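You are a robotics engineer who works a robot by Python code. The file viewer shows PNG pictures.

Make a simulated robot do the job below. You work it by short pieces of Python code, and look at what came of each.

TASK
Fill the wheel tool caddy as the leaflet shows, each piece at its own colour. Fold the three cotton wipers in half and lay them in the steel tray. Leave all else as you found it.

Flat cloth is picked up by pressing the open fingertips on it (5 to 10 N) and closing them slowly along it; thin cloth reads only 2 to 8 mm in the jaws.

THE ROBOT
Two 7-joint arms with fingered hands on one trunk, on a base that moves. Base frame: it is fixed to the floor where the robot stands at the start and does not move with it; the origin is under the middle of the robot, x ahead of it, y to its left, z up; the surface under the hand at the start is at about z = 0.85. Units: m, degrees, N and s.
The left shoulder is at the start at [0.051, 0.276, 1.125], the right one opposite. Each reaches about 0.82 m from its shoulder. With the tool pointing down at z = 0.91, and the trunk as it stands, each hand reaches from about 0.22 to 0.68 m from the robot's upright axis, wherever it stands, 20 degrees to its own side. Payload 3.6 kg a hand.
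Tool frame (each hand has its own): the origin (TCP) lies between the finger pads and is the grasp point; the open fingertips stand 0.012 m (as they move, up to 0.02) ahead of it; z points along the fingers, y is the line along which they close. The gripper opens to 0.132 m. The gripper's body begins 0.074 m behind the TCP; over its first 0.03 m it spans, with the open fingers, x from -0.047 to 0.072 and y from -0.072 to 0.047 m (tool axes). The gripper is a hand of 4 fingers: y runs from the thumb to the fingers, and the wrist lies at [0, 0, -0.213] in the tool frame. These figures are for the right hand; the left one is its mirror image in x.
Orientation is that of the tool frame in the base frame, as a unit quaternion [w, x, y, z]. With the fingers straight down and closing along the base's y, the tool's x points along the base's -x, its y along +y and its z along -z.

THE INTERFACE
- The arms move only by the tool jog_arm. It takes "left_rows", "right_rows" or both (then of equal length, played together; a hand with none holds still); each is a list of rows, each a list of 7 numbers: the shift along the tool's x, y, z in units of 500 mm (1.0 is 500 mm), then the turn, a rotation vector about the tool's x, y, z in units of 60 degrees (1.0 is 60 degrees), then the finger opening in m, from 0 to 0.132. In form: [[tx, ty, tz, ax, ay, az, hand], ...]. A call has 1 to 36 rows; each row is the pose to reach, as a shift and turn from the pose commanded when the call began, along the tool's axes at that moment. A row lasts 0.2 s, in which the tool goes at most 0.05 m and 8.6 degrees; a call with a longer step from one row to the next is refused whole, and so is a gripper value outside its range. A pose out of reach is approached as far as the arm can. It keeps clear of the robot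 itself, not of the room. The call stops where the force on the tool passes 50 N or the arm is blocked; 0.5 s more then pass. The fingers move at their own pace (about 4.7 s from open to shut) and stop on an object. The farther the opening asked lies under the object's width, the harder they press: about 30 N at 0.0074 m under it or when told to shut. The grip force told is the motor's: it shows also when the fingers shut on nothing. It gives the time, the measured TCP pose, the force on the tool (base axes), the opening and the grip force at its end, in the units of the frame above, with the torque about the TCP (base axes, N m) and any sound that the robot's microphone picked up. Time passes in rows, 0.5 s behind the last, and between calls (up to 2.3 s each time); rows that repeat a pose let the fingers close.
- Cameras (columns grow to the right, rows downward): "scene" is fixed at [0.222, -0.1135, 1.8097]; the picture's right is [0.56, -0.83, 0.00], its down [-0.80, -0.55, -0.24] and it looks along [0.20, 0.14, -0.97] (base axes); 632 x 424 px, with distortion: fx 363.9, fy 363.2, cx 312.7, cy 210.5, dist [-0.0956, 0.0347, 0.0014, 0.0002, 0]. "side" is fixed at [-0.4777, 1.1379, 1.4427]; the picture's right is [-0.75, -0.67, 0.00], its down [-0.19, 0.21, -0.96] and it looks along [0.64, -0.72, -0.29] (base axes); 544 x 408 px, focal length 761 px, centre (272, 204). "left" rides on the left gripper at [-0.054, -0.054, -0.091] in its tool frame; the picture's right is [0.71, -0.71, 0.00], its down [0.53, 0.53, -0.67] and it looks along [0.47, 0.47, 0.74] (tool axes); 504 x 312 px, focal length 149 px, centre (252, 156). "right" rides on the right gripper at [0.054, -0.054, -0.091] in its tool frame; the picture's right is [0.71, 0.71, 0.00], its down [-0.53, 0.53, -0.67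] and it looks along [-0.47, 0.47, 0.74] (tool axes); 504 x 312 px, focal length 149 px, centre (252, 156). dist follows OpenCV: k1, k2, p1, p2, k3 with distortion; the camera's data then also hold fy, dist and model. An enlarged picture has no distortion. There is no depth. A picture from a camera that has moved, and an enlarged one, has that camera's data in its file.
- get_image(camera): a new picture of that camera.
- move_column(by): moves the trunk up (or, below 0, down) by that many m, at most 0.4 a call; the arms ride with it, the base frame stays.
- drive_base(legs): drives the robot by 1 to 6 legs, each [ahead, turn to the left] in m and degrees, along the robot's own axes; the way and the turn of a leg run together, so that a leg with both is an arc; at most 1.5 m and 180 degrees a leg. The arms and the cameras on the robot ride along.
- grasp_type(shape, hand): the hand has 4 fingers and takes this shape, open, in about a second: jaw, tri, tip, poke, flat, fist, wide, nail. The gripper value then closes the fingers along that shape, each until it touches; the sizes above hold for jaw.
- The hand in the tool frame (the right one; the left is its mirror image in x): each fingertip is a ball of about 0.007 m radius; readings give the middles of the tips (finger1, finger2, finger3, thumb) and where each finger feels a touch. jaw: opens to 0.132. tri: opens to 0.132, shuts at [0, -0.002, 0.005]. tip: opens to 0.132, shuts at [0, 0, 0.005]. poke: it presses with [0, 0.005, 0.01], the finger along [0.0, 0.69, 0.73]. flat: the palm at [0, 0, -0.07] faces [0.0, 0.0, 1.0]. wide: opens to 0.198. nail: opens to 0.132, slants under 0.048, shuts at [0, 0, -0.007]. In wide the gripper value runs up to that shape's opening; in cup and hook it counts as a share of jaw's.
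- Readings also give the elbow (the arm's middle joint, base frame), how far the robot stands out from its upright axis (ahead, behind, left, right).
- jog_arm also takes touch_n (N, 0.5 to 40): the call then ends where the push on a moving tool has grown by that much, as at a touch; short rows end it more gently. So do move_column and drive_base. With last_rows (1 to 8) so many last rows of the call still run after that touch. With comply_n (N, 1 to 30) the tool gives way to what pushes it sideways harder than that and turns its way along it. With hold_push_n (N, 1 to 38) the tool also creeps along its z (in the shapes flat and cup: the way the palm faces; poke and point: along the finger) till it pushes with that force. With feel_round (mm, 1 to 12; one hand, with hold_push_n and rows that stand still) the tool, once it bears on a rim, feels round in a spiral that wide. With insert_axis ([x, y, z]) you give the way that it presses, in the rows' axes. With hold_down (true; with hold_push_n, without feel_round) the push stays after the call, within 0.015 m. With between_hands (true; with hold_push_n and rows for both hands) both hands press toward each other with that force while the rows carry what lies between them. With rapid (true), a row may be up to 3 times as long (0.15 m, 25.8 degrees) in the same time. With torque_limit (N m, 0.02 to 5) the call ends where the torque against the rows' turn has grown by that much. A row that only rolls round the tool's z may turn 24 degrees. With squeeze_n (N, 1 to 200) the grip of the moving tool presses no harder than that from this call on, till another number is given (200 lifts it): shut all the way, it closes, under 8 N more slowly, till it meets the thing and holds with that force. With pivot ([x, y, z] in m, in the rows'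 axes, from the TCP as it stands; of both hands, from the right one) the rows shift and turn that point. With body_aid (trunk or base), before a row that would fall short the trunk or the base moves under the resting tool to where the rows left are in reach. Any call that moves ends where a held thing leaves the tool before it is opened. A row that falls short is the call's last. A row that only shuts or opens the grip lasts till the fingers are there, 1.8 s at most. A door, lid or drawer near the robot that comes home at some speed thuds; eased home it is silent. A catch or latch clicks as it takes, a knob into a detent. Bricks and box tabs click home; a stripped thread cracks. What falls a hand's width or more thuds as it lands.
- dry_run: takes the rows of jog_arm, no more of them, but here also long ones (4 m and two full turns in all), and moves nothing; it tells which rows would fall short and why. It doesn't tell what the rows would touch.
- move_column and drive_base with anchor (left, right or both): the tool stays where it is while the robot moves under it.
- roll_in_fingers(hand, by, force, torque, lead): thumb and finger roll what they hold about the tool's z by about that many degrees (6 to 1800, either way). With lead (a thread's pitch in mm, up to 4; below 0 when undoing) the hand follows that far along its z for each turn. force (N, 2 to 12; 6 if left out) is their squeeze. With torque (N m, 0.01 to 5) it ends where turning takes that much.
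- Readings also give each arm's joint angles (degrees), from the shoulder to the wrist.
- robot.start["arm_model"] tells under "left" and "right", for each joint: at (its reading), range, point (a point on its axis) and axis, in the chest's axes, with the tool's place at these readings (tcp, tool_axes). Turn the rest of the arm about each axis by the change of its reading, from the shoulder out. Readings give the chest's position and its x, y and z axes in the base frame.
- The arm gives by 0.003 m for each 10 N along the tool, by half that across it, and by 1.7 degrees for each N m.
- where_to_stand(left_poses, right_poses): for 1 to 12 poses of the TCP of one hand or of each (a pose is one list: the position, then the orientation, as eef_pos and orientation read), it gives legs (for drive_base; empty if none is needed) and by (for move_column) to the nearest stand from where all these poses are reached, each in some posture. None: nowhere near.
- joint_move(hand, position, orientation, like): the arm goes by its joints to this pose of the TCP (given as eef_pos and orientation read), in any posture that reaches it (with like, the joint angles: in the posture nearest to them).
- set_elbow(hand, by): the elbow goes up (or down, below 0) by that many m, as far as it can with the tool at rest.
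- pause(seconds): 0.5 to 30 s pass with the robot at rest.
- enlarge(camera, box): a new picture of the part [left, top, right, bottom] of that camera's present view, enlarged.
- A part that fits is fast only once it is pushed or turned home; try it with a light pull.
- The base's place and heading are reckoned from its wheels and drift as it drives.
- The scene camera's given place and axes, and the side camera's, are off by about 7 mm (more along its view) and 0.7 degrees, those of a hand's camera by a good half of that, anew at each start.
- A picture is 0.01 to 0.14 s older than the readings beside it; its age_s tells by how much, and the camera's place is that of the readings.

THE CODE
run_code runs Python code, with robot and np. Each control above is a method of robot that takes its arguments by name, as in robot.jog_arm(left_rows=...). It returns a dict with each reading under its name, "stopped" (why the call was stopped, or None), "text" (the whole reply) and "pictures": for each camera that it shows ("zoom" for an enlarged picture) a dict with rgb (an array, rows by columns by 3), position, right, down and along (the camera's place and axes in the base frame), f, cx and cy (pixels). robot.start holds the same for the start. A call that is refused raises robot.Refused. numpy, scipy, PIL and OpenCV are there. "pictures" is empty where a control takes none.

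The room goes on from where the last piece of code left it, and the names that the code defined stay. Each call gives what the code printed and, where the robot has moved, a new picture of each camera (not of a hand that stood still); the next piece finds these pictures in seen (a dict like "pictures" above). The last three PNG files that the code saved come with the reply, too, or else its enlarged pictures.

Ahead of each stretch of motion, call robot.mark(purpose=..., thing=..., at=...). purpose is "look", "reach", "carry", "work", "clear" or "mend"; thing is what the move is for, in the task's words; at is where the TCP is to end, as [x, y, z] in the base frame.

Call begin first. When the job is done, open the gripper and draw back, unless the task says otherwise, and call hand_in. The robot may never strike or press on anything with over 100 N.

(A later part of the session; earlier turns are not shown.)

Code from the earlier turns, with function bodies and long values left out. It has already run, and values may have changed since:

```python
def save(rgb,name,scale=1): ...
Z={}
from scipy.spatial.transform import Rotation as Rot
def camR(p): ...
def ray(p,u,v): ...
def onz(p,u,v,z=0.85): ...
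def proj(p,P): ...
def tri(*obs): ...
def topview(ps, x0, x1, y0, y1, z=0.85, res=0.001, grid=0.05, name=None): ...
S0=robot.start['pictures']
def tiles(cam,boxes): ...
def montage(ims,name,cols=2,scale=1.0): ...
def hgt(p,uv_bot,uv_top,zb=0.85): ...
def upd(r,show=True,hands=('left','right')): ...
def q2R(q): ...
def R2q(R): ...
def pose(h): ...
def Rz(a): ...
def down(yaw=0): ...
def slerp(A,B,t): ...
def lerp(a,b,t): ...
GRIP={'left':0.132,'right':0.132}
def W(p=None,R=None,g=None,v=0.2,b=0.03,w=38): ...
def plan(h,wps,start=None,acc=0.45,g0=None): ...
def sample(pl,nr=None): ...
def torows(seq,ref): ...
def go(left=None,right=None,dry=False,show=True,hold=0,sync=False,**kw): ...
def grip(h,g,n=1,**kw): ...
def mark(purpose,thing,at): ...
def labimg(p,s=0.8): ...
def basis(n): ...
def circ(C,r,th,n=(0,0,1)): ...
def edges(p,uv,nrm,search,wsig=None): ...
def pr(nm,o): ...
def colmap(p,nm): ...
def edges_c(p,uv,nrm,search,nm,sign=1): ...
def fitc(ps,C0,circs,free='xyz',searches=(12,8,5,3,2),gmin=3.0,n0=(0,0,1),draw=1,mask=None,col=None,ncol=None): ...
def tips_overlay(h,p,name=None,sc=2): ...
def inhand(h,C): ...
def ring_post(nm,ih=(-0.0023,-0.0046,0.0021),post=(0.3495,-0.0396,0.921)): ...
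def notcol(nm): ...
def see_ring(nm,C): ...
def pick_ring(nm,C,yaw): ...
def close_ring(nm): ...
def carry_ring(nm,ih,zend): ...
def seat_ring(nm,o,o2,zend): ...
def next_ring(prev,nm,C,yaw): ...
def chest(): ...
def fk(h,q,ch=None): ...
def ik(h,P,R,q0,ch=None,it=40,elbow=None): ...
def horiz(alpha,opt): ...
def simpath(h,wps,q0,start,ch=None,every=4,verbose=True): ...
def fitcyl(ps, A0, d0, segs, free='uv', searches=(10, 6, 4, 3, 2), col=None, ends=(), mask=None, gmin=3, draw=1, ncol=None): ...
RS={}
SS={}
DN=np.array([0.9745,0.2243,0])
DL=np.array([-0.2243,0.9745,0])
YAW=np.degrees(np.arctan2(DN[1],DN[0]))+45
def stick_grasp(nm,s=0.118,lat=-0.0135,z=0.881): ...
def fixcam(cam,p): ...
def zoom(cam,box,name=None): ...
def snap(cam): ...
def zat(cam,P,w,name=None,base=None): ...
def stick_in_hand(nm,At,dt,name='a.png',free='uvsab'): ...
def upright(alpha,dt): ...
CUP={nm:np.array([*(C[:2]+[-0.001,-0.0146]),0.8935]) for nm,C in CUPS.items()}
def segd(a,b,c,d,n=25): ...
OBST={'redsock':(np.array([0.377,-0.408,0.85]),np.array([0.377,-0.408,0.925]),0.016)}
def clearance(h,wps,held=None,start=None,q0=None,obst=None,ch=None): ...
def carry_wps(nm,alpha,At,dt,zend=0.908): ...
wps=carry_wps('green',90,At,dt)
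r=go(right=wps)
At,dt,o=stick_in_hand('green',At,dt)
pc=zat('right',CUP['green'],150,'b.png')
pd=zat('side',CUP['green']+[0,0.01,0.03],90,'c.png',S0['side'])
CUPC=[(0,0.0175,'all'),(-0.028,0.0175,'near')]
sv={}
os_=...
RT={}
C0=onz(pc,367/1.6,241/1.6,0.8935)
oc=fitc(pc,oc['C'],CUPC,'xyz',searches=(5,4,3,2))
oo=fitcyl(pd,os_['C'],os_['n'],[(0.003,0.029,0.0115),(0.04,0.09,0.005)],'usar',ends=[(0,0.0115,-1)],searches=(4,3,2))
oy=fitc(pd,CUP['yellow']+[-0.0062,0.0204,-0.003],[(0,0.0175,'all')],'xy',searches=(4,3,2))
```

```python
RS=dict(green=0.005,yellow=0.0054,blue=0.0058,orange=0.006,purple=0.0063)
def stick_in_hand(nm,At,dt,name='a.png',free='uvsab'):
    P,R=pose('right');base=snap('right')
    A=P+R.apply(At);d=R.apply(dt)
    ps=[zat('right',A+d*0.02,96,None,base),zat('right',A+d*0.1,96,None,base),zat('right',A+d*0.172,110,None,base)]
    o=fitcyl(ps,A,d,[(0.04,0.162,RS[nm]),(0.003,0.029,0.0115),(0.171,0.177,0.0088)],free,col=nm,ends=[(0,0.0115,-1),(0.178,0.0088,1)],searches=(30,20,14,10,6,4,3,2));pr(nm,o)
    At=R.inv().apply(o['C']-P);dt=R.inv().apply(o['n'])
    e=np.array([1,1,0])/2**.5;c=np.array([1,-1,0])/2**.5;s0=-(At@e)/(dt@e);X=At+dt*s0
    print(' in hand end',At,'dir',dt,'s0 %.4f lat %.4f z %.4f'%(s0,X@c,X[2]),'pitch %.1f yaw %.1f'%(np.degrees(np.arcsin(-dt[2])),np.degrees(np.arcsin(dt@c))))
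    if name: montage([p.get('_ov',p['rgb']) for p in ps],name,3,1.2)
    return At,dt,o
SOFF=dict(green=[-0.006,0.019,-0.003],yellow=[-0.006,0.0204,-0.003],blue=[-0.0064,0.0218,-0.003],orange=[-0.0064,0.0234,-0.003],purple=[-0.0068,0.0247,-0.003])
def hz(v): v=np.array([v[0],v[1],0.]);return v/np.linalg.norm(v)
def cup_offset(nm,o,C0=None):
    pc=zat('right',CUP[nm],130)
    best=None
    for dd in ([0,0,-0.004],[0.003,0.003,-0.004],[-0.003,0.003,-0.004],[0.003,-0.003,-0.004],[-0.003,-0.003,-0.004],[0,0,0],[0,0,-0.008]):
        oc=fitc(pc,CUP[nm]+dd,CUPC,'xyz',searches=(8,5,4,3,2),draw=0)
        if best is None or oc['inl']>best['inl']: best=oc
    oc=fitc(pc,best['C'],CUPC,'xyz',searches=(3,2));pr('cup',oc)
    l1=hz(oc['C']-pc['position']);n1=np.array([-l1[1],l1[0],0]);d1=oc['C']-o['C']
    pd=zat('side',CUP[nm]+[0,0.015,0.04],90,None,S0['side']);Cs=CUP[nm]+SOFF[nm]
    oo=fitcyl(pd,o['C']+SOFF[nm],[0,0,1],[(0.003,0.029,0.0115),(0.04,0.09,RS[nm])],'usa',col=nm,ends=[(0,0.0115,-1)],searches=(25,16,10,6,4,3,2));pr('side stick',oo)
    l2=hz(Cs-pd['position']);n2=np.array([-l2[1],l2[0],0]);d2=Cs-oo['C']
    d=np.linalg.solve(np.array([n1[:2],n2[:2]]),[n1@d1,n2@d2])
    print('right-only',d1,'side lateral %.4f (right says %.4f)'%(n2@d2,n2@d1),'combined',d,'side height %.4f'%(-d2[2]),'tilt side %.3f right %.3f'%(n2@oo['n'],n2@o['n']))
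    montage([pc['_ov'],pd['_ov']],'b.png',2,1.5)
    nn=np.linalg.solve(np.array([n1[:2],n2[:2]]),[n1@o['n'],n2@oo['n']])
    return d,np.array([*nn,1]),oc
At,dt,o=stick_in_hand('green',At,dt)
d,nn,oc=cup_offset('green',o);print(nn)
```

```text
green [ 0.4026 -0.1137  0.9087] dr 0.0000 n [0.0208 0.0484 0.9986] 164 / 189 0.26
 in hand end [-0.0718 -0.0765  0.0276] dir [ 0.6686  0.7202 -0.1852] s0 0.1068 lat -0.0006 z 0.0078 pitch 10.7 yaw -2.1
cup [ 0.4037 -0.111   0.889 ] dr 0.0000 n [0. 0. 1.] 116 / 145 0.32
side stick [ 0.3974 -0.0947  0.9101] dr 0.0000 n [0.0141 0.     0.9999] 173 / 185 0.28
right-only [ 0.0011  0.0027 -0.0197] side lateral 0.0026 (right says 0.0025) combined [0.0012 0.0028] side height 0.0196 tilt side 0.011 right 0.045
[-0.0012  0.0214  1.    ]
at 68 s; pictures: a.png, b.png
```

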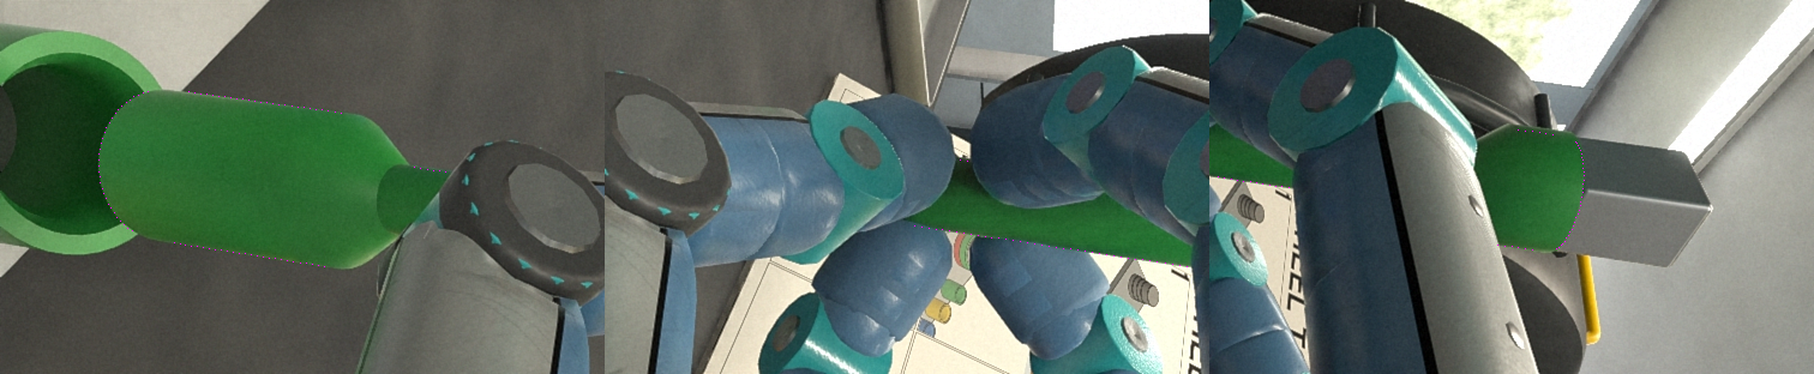

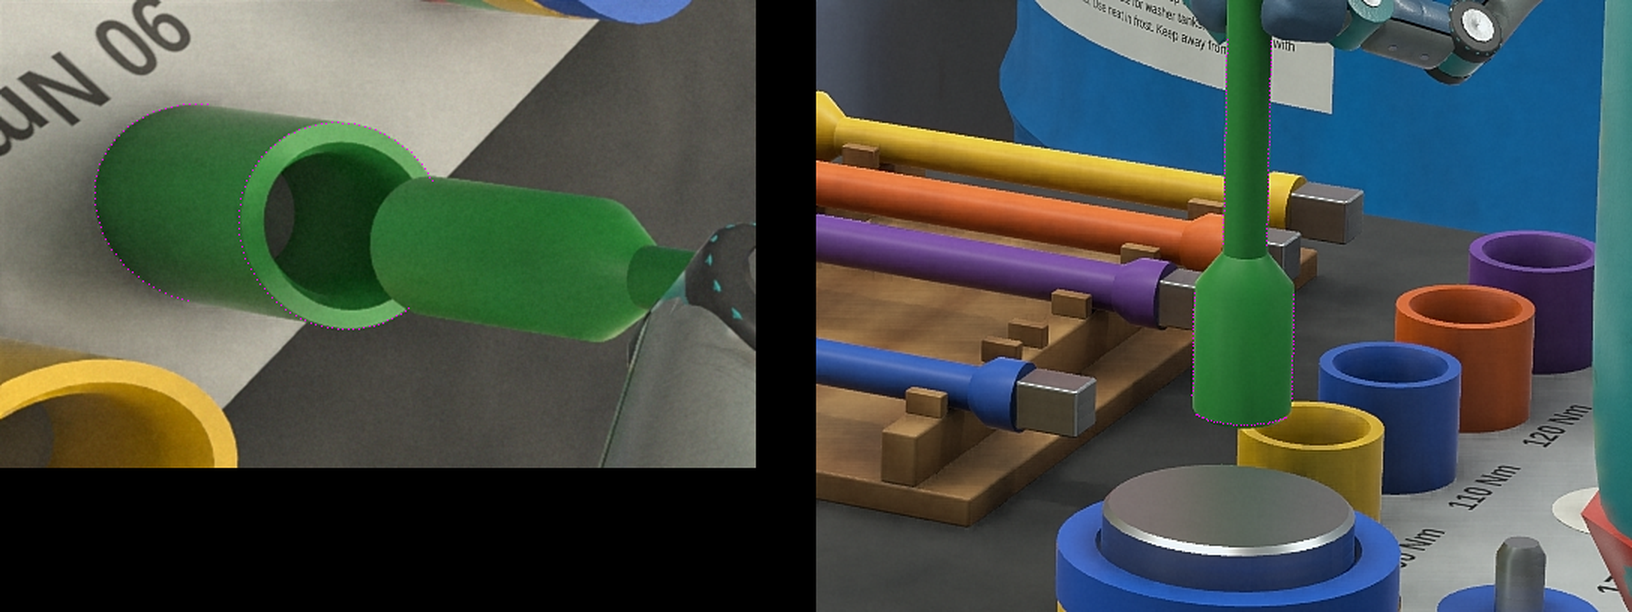

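```python
def insert_stick(nm,At,o,d,nn,h):
    P,R=pose('right');nn=nn/np.linalg.norm(nn);Rc=Rot.from_rotvec(np.cross(nn,[0,0,1]));Rg=Rc*R
    E=P+R.apply(At)+[d[0],d[1],0];T=E-Rg.apply(At)
    r=go(right=[W(T-[0,0,h-0.006],Rg,v=0.025,b=0.002),W(T-[0,0,h+0.028+0.004],v=0.025)],touch_n=4,comply_n=3)
    P2,R2=pose('right');print('sank below rim',(E[2]-h)-(P2+R2.apply(At))[2])
    zat('right',CUP[nm]+[0,0,0.0],170,'a.png');zat('side',CUP[nm]+[0,0.015,0.05],130,'b.png',S0['side']);return r
r=insert_stick('green',At,o,d,nn,0.0196)
```

```text
t=70.6 stopped=stopped in row 11 (right hand): the force on the tool changed by as much as was asked; the commanded pose now lies on the row's line, as far along as the tool got
 right p=[ 0.4049 -0.1156  0.9707] q=[-0.236  0.296  0.72   0.581] F=[0.1, -0.5, -1.8] T=[-0.02, 0.0, -0.01] w=0.0202 g=24.6
 extra {'right_touch': [[0.0091, 0.0022, 0.0025], [0.0021, 0.0097, 0.002], [-0.0095, -0.0036, 0.0077], [-0.0019, -0.008, 0.0038]], "right joints allow a turn about the tool's z of": [110.0, -320.0], 'stopped in row 11 (right hand)': "the force on the tool changed by as much as was asked; the commanded pose now lies on the row's line, as far along as the tool got"}
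sank below rim 0.026715913067278052
at 71 s; pictures: scene, right, side, a.png, b.png
```

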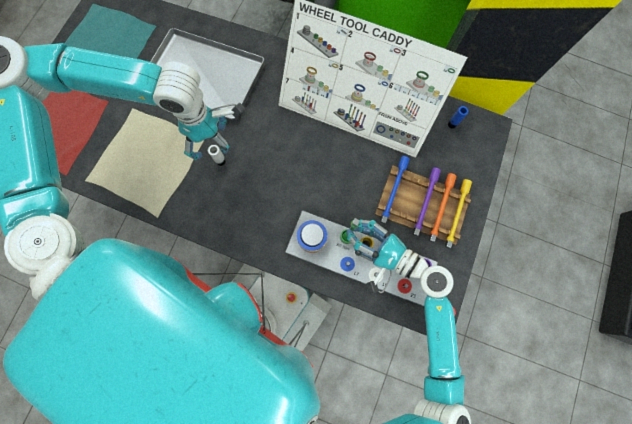

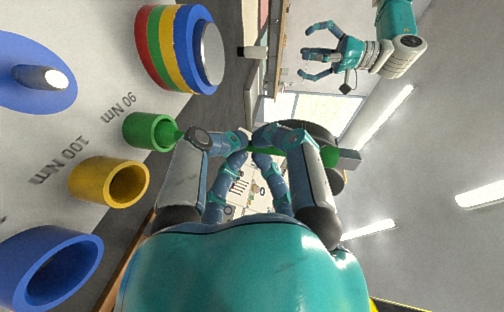

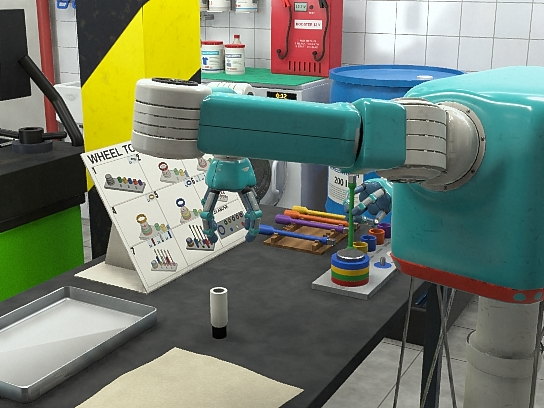

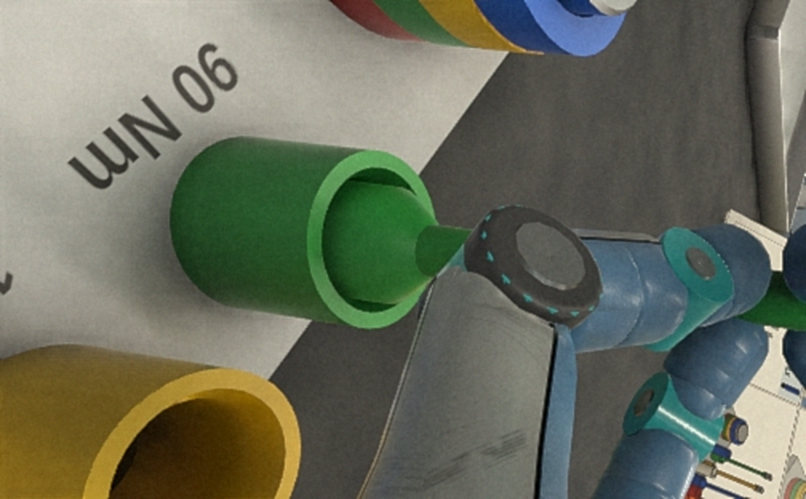

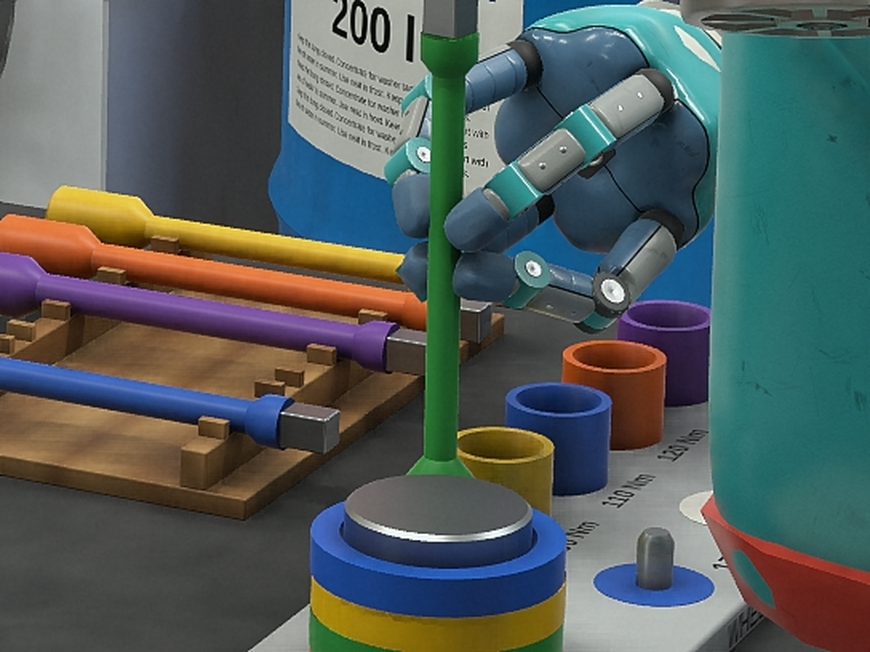

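```python
def stand(nm): OBST[nm]=(np.array([*CUP[nm][:2],0.87]),np.array([*CUP[nm][:2],1.05]),0.012)
def to_stick(nm,s=0.098):
    P,R=pose('right');g=stick_grasp(nm,s=s,lat=-0.014,z=0.8843+RS[nm]-0.005);Rg=down(YAW)
    zt=hz(R.apply([0,0,1]));P1=P-0.06*zt+[0,0,0.012]
    return g,[W(P1,R,0.04,v=0.12,b=0.03),W([g[0]-0.02,g[1]-0.005,0.99],slerp(R,Rg,0.85),b=0.06),W(g+[0,0,0.035],Rg,v=0.15,b=0.02),W(g,v=0.05)]
def check_pre(nm,others):
    P,R=pose('right');pz=zoom('right',[190,70,314,190]);out=[]
    for n2 in [nm]+others:
        A=SS[n2]['C']+DL*-0.014-DN*0.004;A[2]=0.878+RS[n2]-0.005
        s0=(P-A)@SS[n2]['n']
        try:
            o=fitcyl(pz,A,SS[n2]['n'],[(s0-0.014,s0+0.014,RS[n2])] if n2==nm else [(s0-0.03,s0+0.03,RS[n2])],'u',col=n2,searches=(14,10,6,4,3,2))
            X=o['C']+o['n']*s0;los=X-pz['position'];k=(los@DL)/-los[2];out.append((k,(o['C']-A)@DL));print(n2,'lat resid %.4f'%out[-1][1],'k %.2f'%k,o['inl'],o['N'])
        except Exception as e: print(n2,'fail')
    A=SS[nm]['C']+DL*-0.014;print('tcp lat %.4f z %.4f'%((P-A)@DL,P[2]))
    if len(out)>1:
        M=np.array([[1,k] for k,_ in out]);sol=np.linalg.lstsq(M,[v for _,v in out],rcond=None)[0];print('stick offset lat %.4f z %.4f'%tuple(sol))
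    save(pz.get('_ov',pz['rgb']),'a.png',1.6);zat('side',P+[0,0.02,0.005],90,'b.png',S0['side'])
stand('green')
g,wps=to_stick('yellow');GRIP['right']=0.04
clearance('right',wps)
P,R=pose('right');mark('clear','green torque stick',wps[0]['p'])
grip('right',0.04)
mark('reach','yellow torque stick',g)
r=go(right=wps)
check_pre('yellow',['orange'])
```

```text
23 rows; held zmin 9.000 {'redsock': (0.038, 'fore', 1), 'green': (-0.002, 'f0', 0)} q end [  72.   26.  -62.   19. -102.   78.   38.] elbow [ 0.3419 -0.3221  1.1618]
t=72.0 stopped=None
 right p=[ 0.4049 -0.1152  0.9705] q=[-0.236  0.296  0.72   0.582] F=[0.3, -0.2, 0.1] T=[-0.02, 0.02, 0.03] w=0.0403 g=0.1
 extra {'left_mean force': [-0.27, 0.04, 0.19], 'right_mean force': [-0.02, -0.3, -0.25], "right joints allow a turn about the tool's z of": [110.0, -320.0]}
t=77.1 stopped=None
 right p=[ 0.6245 -0.3228  0.8852] q=[ 0.    -0.486  0.874  0.001] F=[0.0, 0.0, 0.2] T=[-0.02, 0.01, 0.0] w=0.0401 g=0.1
 extra {"right joints allow a turn about the tool's z of": [140.0, -210.0]}
yellow lat resid 0.0014 k 0.78 56 56
orange lat resid 0.0016 k 1.22 88 88
tcp lat 0.0003 z 0.8852
stick offset lat 0.0010 z 0.0005
at 77 s; pictures: scene, right, side, a.png, b.png
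```

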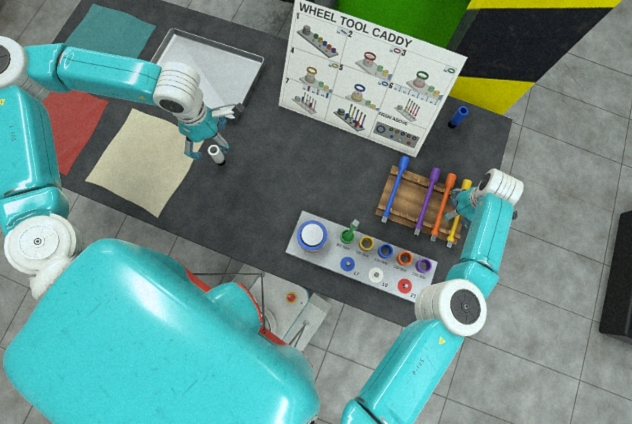

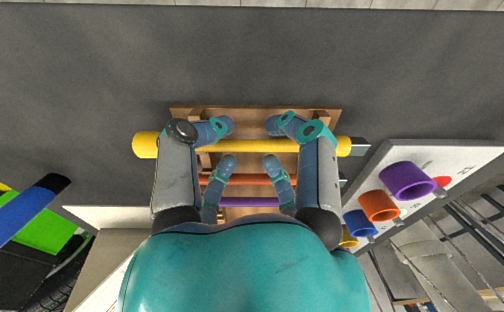

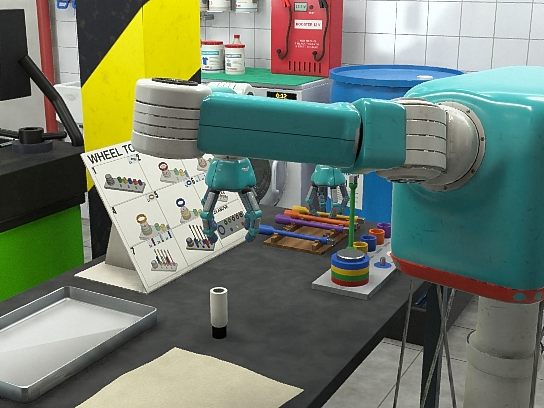

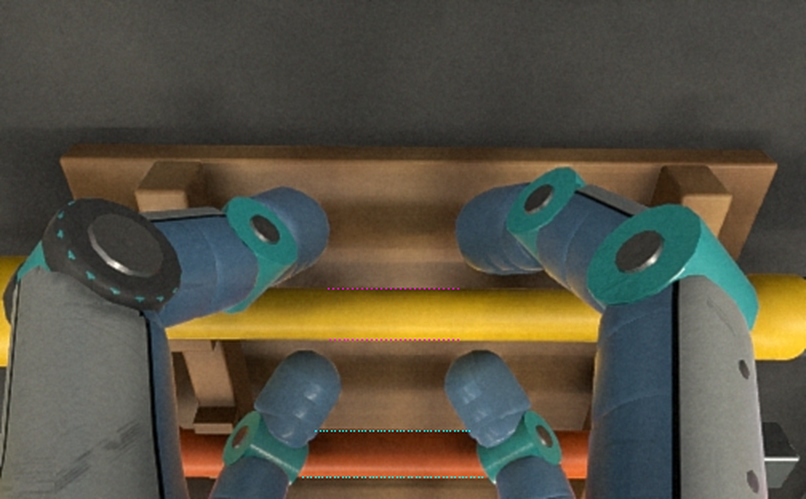

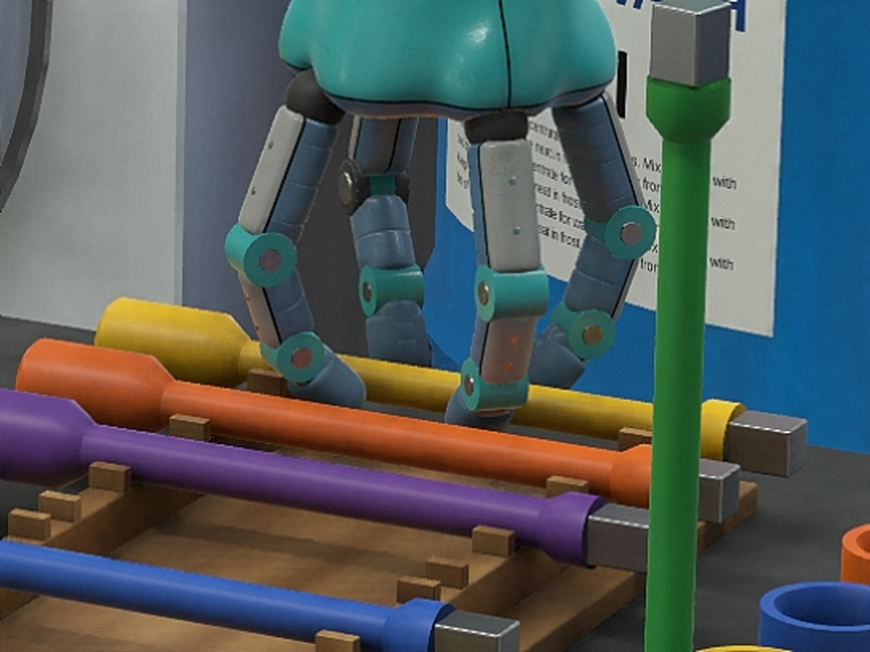

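```python
def grab_stick(nm,s0=0.098,pitch=8):
    r=grip('right',0.008,1,squeeze_n=25);print(r['right_fingertips'])
    if r['right_grasp_force']<10 or r['right_width']<0.016: print('NO HOLD');zat('side',pose('right')[0]+[0,0.02,0.005],90,'b.png',S0['side']);return None
    mark('carry',nm+' torque stick',[*CUP[nm][:2],0.965])
    P,R=pose('right');r=go(right=[W(P+[-0.004,0,0.06],v=0.09)])
    t=np.radians(pitch);dt=np.array([np.cos(t)/2**.5,np.cos(t)/2**.5,-np.sin(t)]);At=np.array([0,0,0.006])-s0*dt
    zat('side',pose('right')[0]+[0,0.02,-0.01],120,'b.png',S0['side'])
    return stick_in_hand(nm,At,dt)
res=grab_stick('yellow')
if res: At,dt,o=res
```

```text
t=79.1 stopped=None
 right p=[ 0.6249 -0.3226  0.885 ] q=[ 0.    -0.486  0.874  0.001] F=[0.0, 0.0, -0.1] T=[-0.01, 0.02, 0.0] w=0.0157 g=24.9
 extra {'left_mean force': [-0.12, 0.04, 0.01], 'right_mean force': [0.02, -0.19, 0.25], 'right_touch': [[0.0098, 0.0024, 0.0042], [0.002, 0.0094, 0.004], [-0.0115, -0.0025, 0.004], [-0.002, -0.009, 0.0032]], "right joints allow a turn about the tool's z of": [140.0, -210.0]}
[[0.0119, 0.0003, 0.0048], [0.0, 0.0132, 0.0042], [-0.013, -0.0003, 0.0038], [-0.0001, -0.0112, 0.0046]]
NO HOLD
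at 79 s; pictures: scene, right, side, b.png
```

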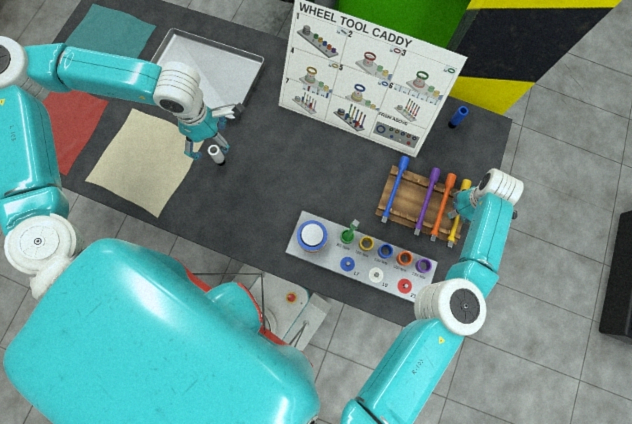

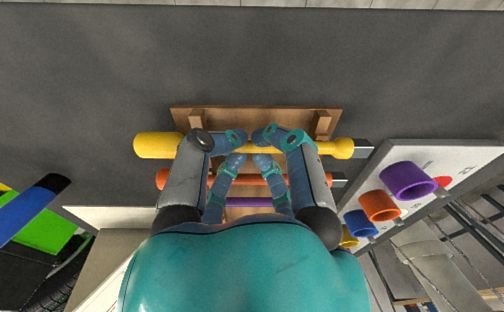

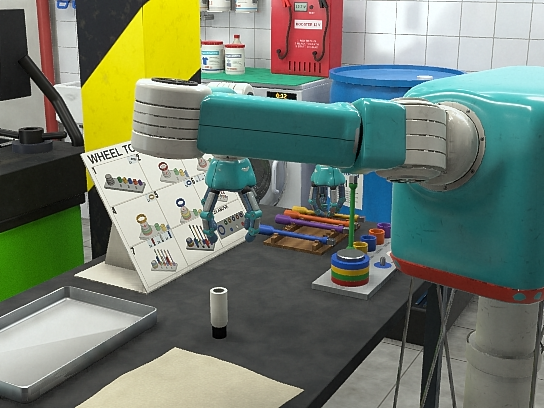

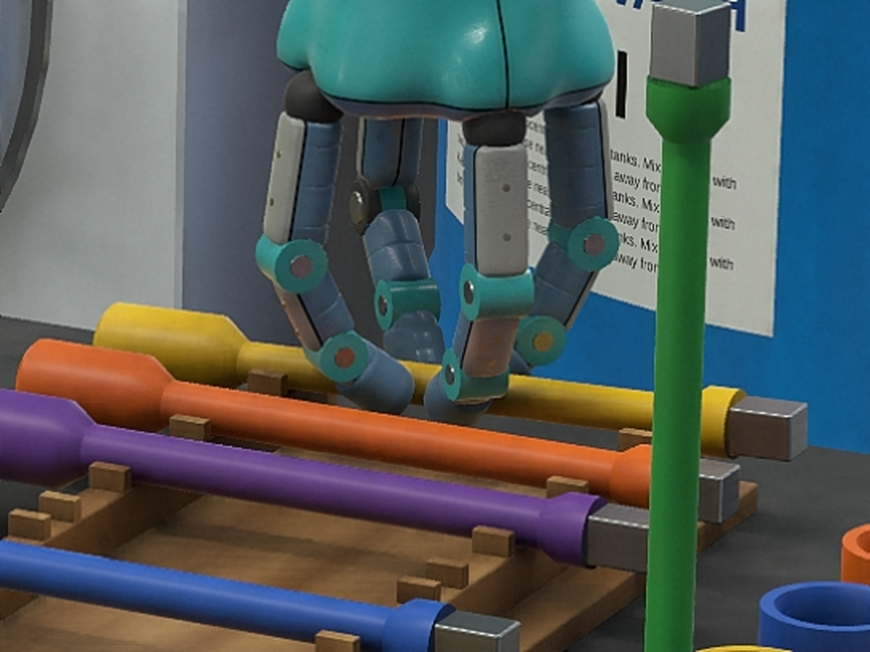

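```python
def lift_stick(nm,s0=0.098,pitch=8):
    mark('carry',nm+' torque stick',[*CUP[nm][:2],0.965])
    P,R=pose('right');r=go(right=[W(P+[-0.004,0,0.06],v=0.09)])
    t=np.radians(pitch);dt=np.array([np.cos(t)/2**.5,np.cos(t)/2**.5,-np.sin(t)]);At=np.array([0,0,0.006])-s0*dt
    zat('side',pose('right')[0]+[0,0.02,-0.01],120,'b.png',S0['side'])
    return stick_in_hand(nm,At,dt)
def grab_stick(nm):
    r=grip('right',0.008,1,squeeze_n=25);print(r['right_fingertips'])
    if r['right_grasp_force']<10 or sum(t is not None for t in r.get('right_touch',[]))<4: print('NO HOLD');zat('side',pose('right')[0]+[0,0.02,0.005],90,'b.png',S0['side']);return None
    return lift_stick(nm)
At,dt,o=lift_stick('yellow')
```

```text
t=81.1 stopped=None
 right p=[ 0.6208 -0.3224  0.9454] q=[ 0.    -0.486  0.874  0.001] F=[0.1, -0.1, -2.1] T=[0.0, 0.05, -0.01] w=0.0157 g=24.8
 extra {'right_touch': [[0.0092, 0.0021, 0.004], [0.0025, 0.0096, 0.0032], [-0.0105, -0.0017, 0.0039], [-0.0017, -0.0091, 0.0038]], "right joints allow a turn about the tool's z of": [120.0, -220.0]}
yellow [ 0.7113 -0.3007  0.9372] dr 0.0000 n [-0.9759 -0.2167  0.0255] 161 / 199 0.39
 in hand end [-0.0662 -0.0655  0.0082] dir [ 0.699   0.7147 -0.0249] s0 0.0932 lat -0.0015 z 0.0058 pitch 1.4 yaw -0.6
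at 81 s; pictures: scene, right, side, b.png, a.png
```

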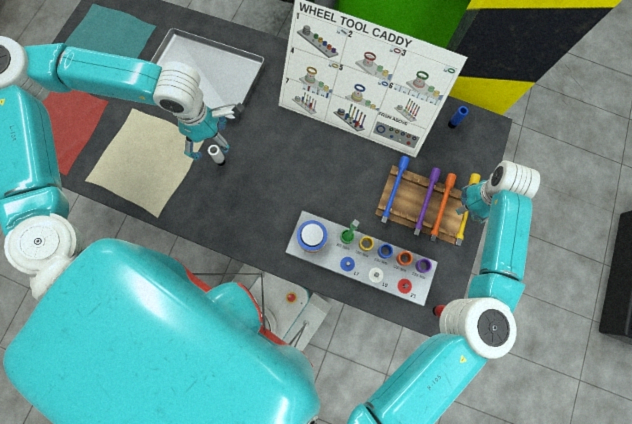

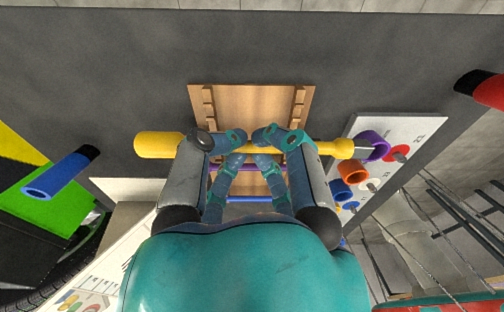

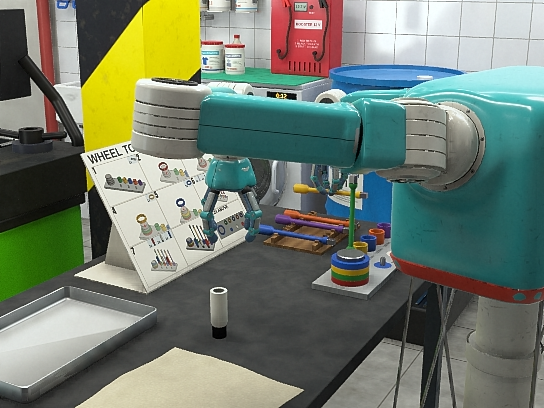

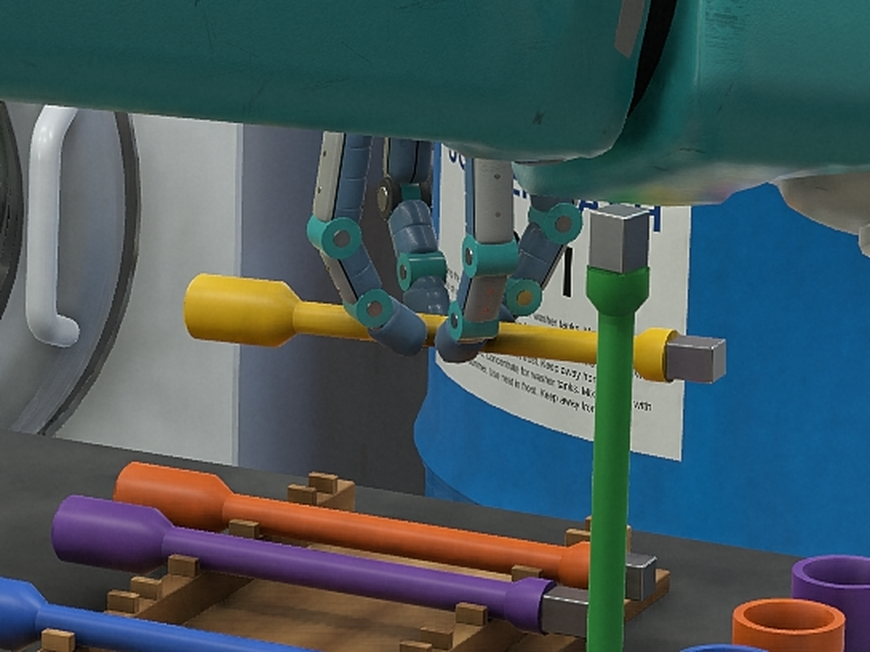

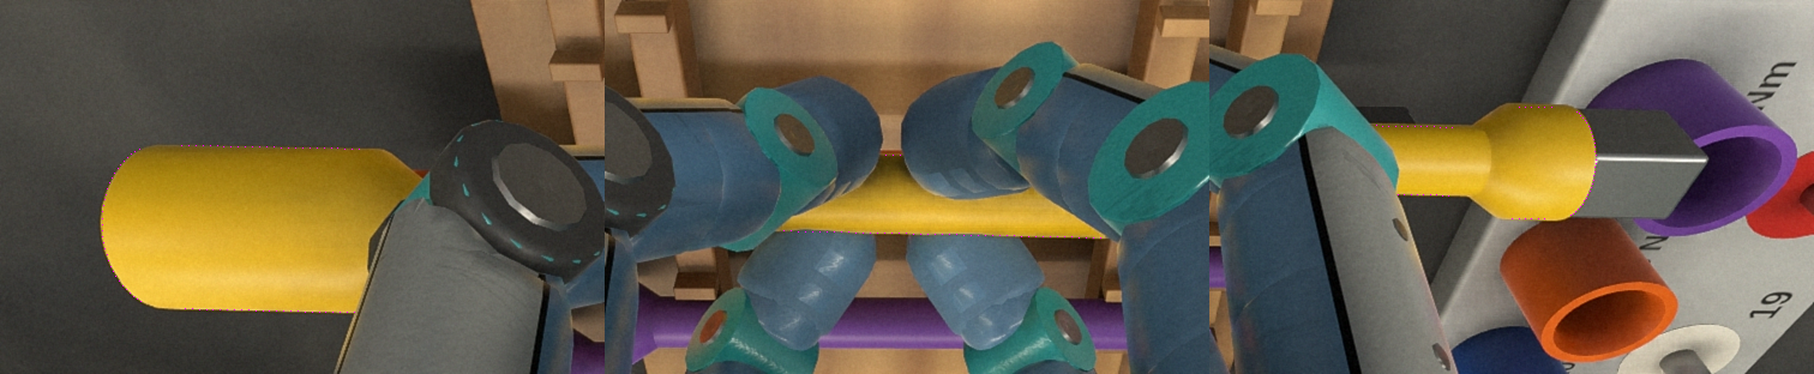

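```python
ps=zat('scene',[0.38,-0.39,0.9],90,'a.png',S0['scene'])
for al in (45,55,65,75,90,105,120):
    wps=carry_wps('yellow',al,At,dt,0.905);T=wps[-1]['p'];print(al,end=' ')
    clearance('right',wps+[W(T-[0,0,0.045])],(At,At+dt*0.195,0.012))
```

```text
45 24 rows; held zmin 0.860 {'redsock': (0.074, 'fore', 17), 'green': (0.022, 'f0', 21)} q end [ -5.  39. -27. 118. -77.  10. 153.] elbow [ 0.0169 -0.4707  0.9752]
55 23 rows; held zmin 0.860 {'redsock': (0.05, 'fore', 22), 'green': (0.023, 'f0', 20)} q end [ -1.  42. -26. 112. -56.  22. 136.] elbow [ 0.0391 -0.4826  0.9851]
65 23 rows; held zmin 0.860 {'redsock': (0.015, 'fore', 22), 'green': (0.025, 'f0', 22)} q end [  3.  43. -25. 106. -50.  35. 133.] elbow [ 0.0646 -0.4867  0.9916]
75 22 rows; held zmin 0.860 {'redsock': (-0.014, 'fore', 21), 'green': (0.026, 'f0', 19)} q end [  9.  43. -26.  99. -46.  48. 131.] elbow [ 0.0943 -0.4853  0.9972]
90 20 rows; held zmin 0.860 {'redsock': (-0.023, 'fore', 19), 'green': (0.028, 'held', 17)} q end [ 19.  41. -27.  86. -45.  67. 130.] elbow [ 0.1434 -0.4707  1.004 ]
105 row 4 ik err 0.003988440286446714 [ 81.  29. -60.  15. -86. 106.  53.]
row 5 ik err 0.0048092745869134515 [ 80.  30. -59.  16. -81. 109.  59.]
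row 6 ik err 0.00259230941869301 [ 80.  28. -59.  11. -77. 112.  62.]
row 7 ik err 0.0038614342432221178 [ 81.  25. -57.   4. -74. 115.  64.]
row 8 ik err 0.08183785256742879 [ 83.  18. -58.   2. -72. 115.  60.]
row 9 ik err 0.6366313358425663 [102. -23. -64.   2. -74. 115.  -4.]
row 10 ik err 0.671099874774625 [105. -23. -63.   2. -67. 115.  -5.]
row 11 ik err 0.7147193087305839 [110. -23. -62.   2. -61. 115.  -7.]
row 12 ik err 0.8316063504406334 [125. -23. -59.   2. -52. 115. -15.]
row 13 ik err 0.7507535318376691 [ 170.  -23.  -52.    2.  -42.  115. -147.]
row 14 ik err 0.9209649839727091 [ 170.  -23.   -1.    2.    6.  115. -172.]
row 15 ik err 1.040098889903725 [170.  65. -27.   2. -20. 115. -23.]
row 16 ik err 0.7353307162216426 [ 170.  -23.  -63.    2.  -59.  115. -172.]
row 17 ik err 0.812104058663647 [ 170.  -23.  -85.    2.  -82.  115. -172.]
row 18 ik err 0.5540983506716679 [ 119.  -23.  -71.    2.  -68.   75. -172.]
19 rows; held zmin 0.860 {'redsock': (0.081, 'cam', 18), 'green': (-0.007, 'body', 18)} q end [ 119.  -23.  -71.    2.  -68.   75. -172.] elbow [ 0.2329 -0.0292  1.2893]
120 row 3 ik err 0.006258813132074759 [ 81.  28. -62.  18. -90. 103.  49.]
row 4 ik err 0.011360266180535756 [ 81.  29. -61.  19. -86. 108.  55.]
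row 5 ik err 0.013474849492955137 [ 80.  30. -59.  19. -82. 113.  60.]
row 6 ik err 0.014100077415193027 [ 79.  30. -59.  19. -78. 115.  66.]
row 7 ik err 0.02690929745674115 [ 78.  29. -61.  19. -70. 115.  71.]
row 8 ik err 0.03427740240646963 [ 77.  30. -68.  19. -57. 115.  76.]
row 9 ik err 0.017962049977454465 [ 77.  29. -76.  19. -44. 115.  81.]
18 rows; held zmin 0.860 {'redsock': (0.034, 'fore', 17), 'green': (0.028, 'held', 15)} q end [ 51.  40. -67.  53. -21.  96. 109.] elbow [ 0.2747 -0.4245  1.0863]
at 81 s; pictures: a.png
```

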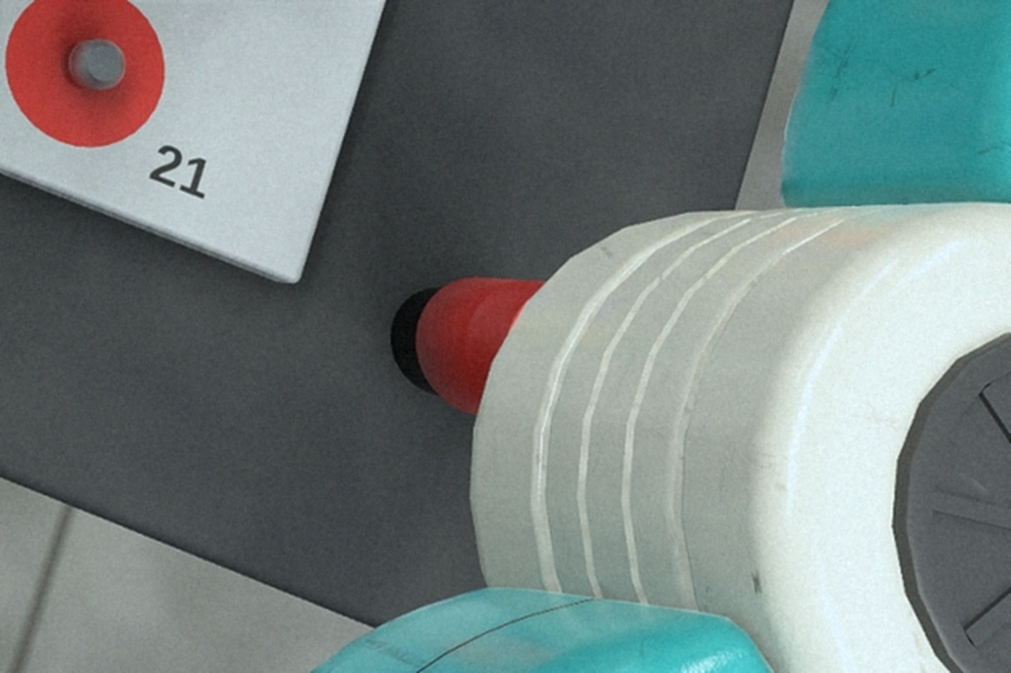

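```python
wps=carry_wps('yellow',58,At,dt,0.905)
rr=go(right=wps,dry=True)
if 'every row is in reach' in rr['text']:
    r=go(right=wps);print(r['right_joint angles'],r['right_elbow'])
    At,dt,o=stick_in_hand('yellow',At,dt)
    d,nn,oc=cup_offset('yellow',o);print(nn)
```

```text
22 rows: every row is in reach
right fingertips at the last pose, as now bent (base frame): [[0.407, -0.158, 1.006], [0.422, -0.167, 1.007], [0.422, -0.167, 0.988], [0.407, -0.158, 0.989]]
t=86.0 stopped=None
 right p=[ 0.4117 -0.1657  0.9975] q=[-0.072  0.442  0.562  0.695] F=[0.1, -0.2, -1.9] T=[-0.05, 0.05, 0.03] w=0.0157 g=24.9
 extra {'right_touch': [[0.0091, 0.0016, 0.0034], [0.0023, 0.01, 0.0038], [-0.0104, -0.0019, 0.0036], [-0.0023, -0.0091, 0.0044]], "right joints allow a turn about the tool's z of": [140.0, -330.0]}
[2.1, 48.3, -25.3, 118.3, -58.7, 20.3, 146.4] [0.057, -0.5069, 1.0101]
yellow [ 0.4142 -0.1629  0.904 ] dr 0.0000 n [0.0116 0.0277 0.9996] 158 / 197 0.45
 in hand end [-0.0654 -0.0667  0.0059] dir [0.6994 0.7147 0.0066] s0 0.0934 lat -0.0001 z 0.0065 pitch -0.4 yaw -0.6
cup [ 0.4143 -0.1604  0.888 ] dr 0.0000 n [0. 0. 1.] 112 / 149 0.52
side stick [ 0.409  -0.1425  0.9066] dr 0.0000 n [-0.0066  0.      1.    ] 158 / 168 0.23
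right-only [ 0.0002  0.0024 -0.0159] side lateral 0.0017 (right says 0.0015) combined [0.0004 0.0025] side height 0.0161 tilt side -0.005 right 0.025
[-0.0185  0.0171  1.    ]
at 86 s; pictures: scene, right, side, a.png, b.png
```

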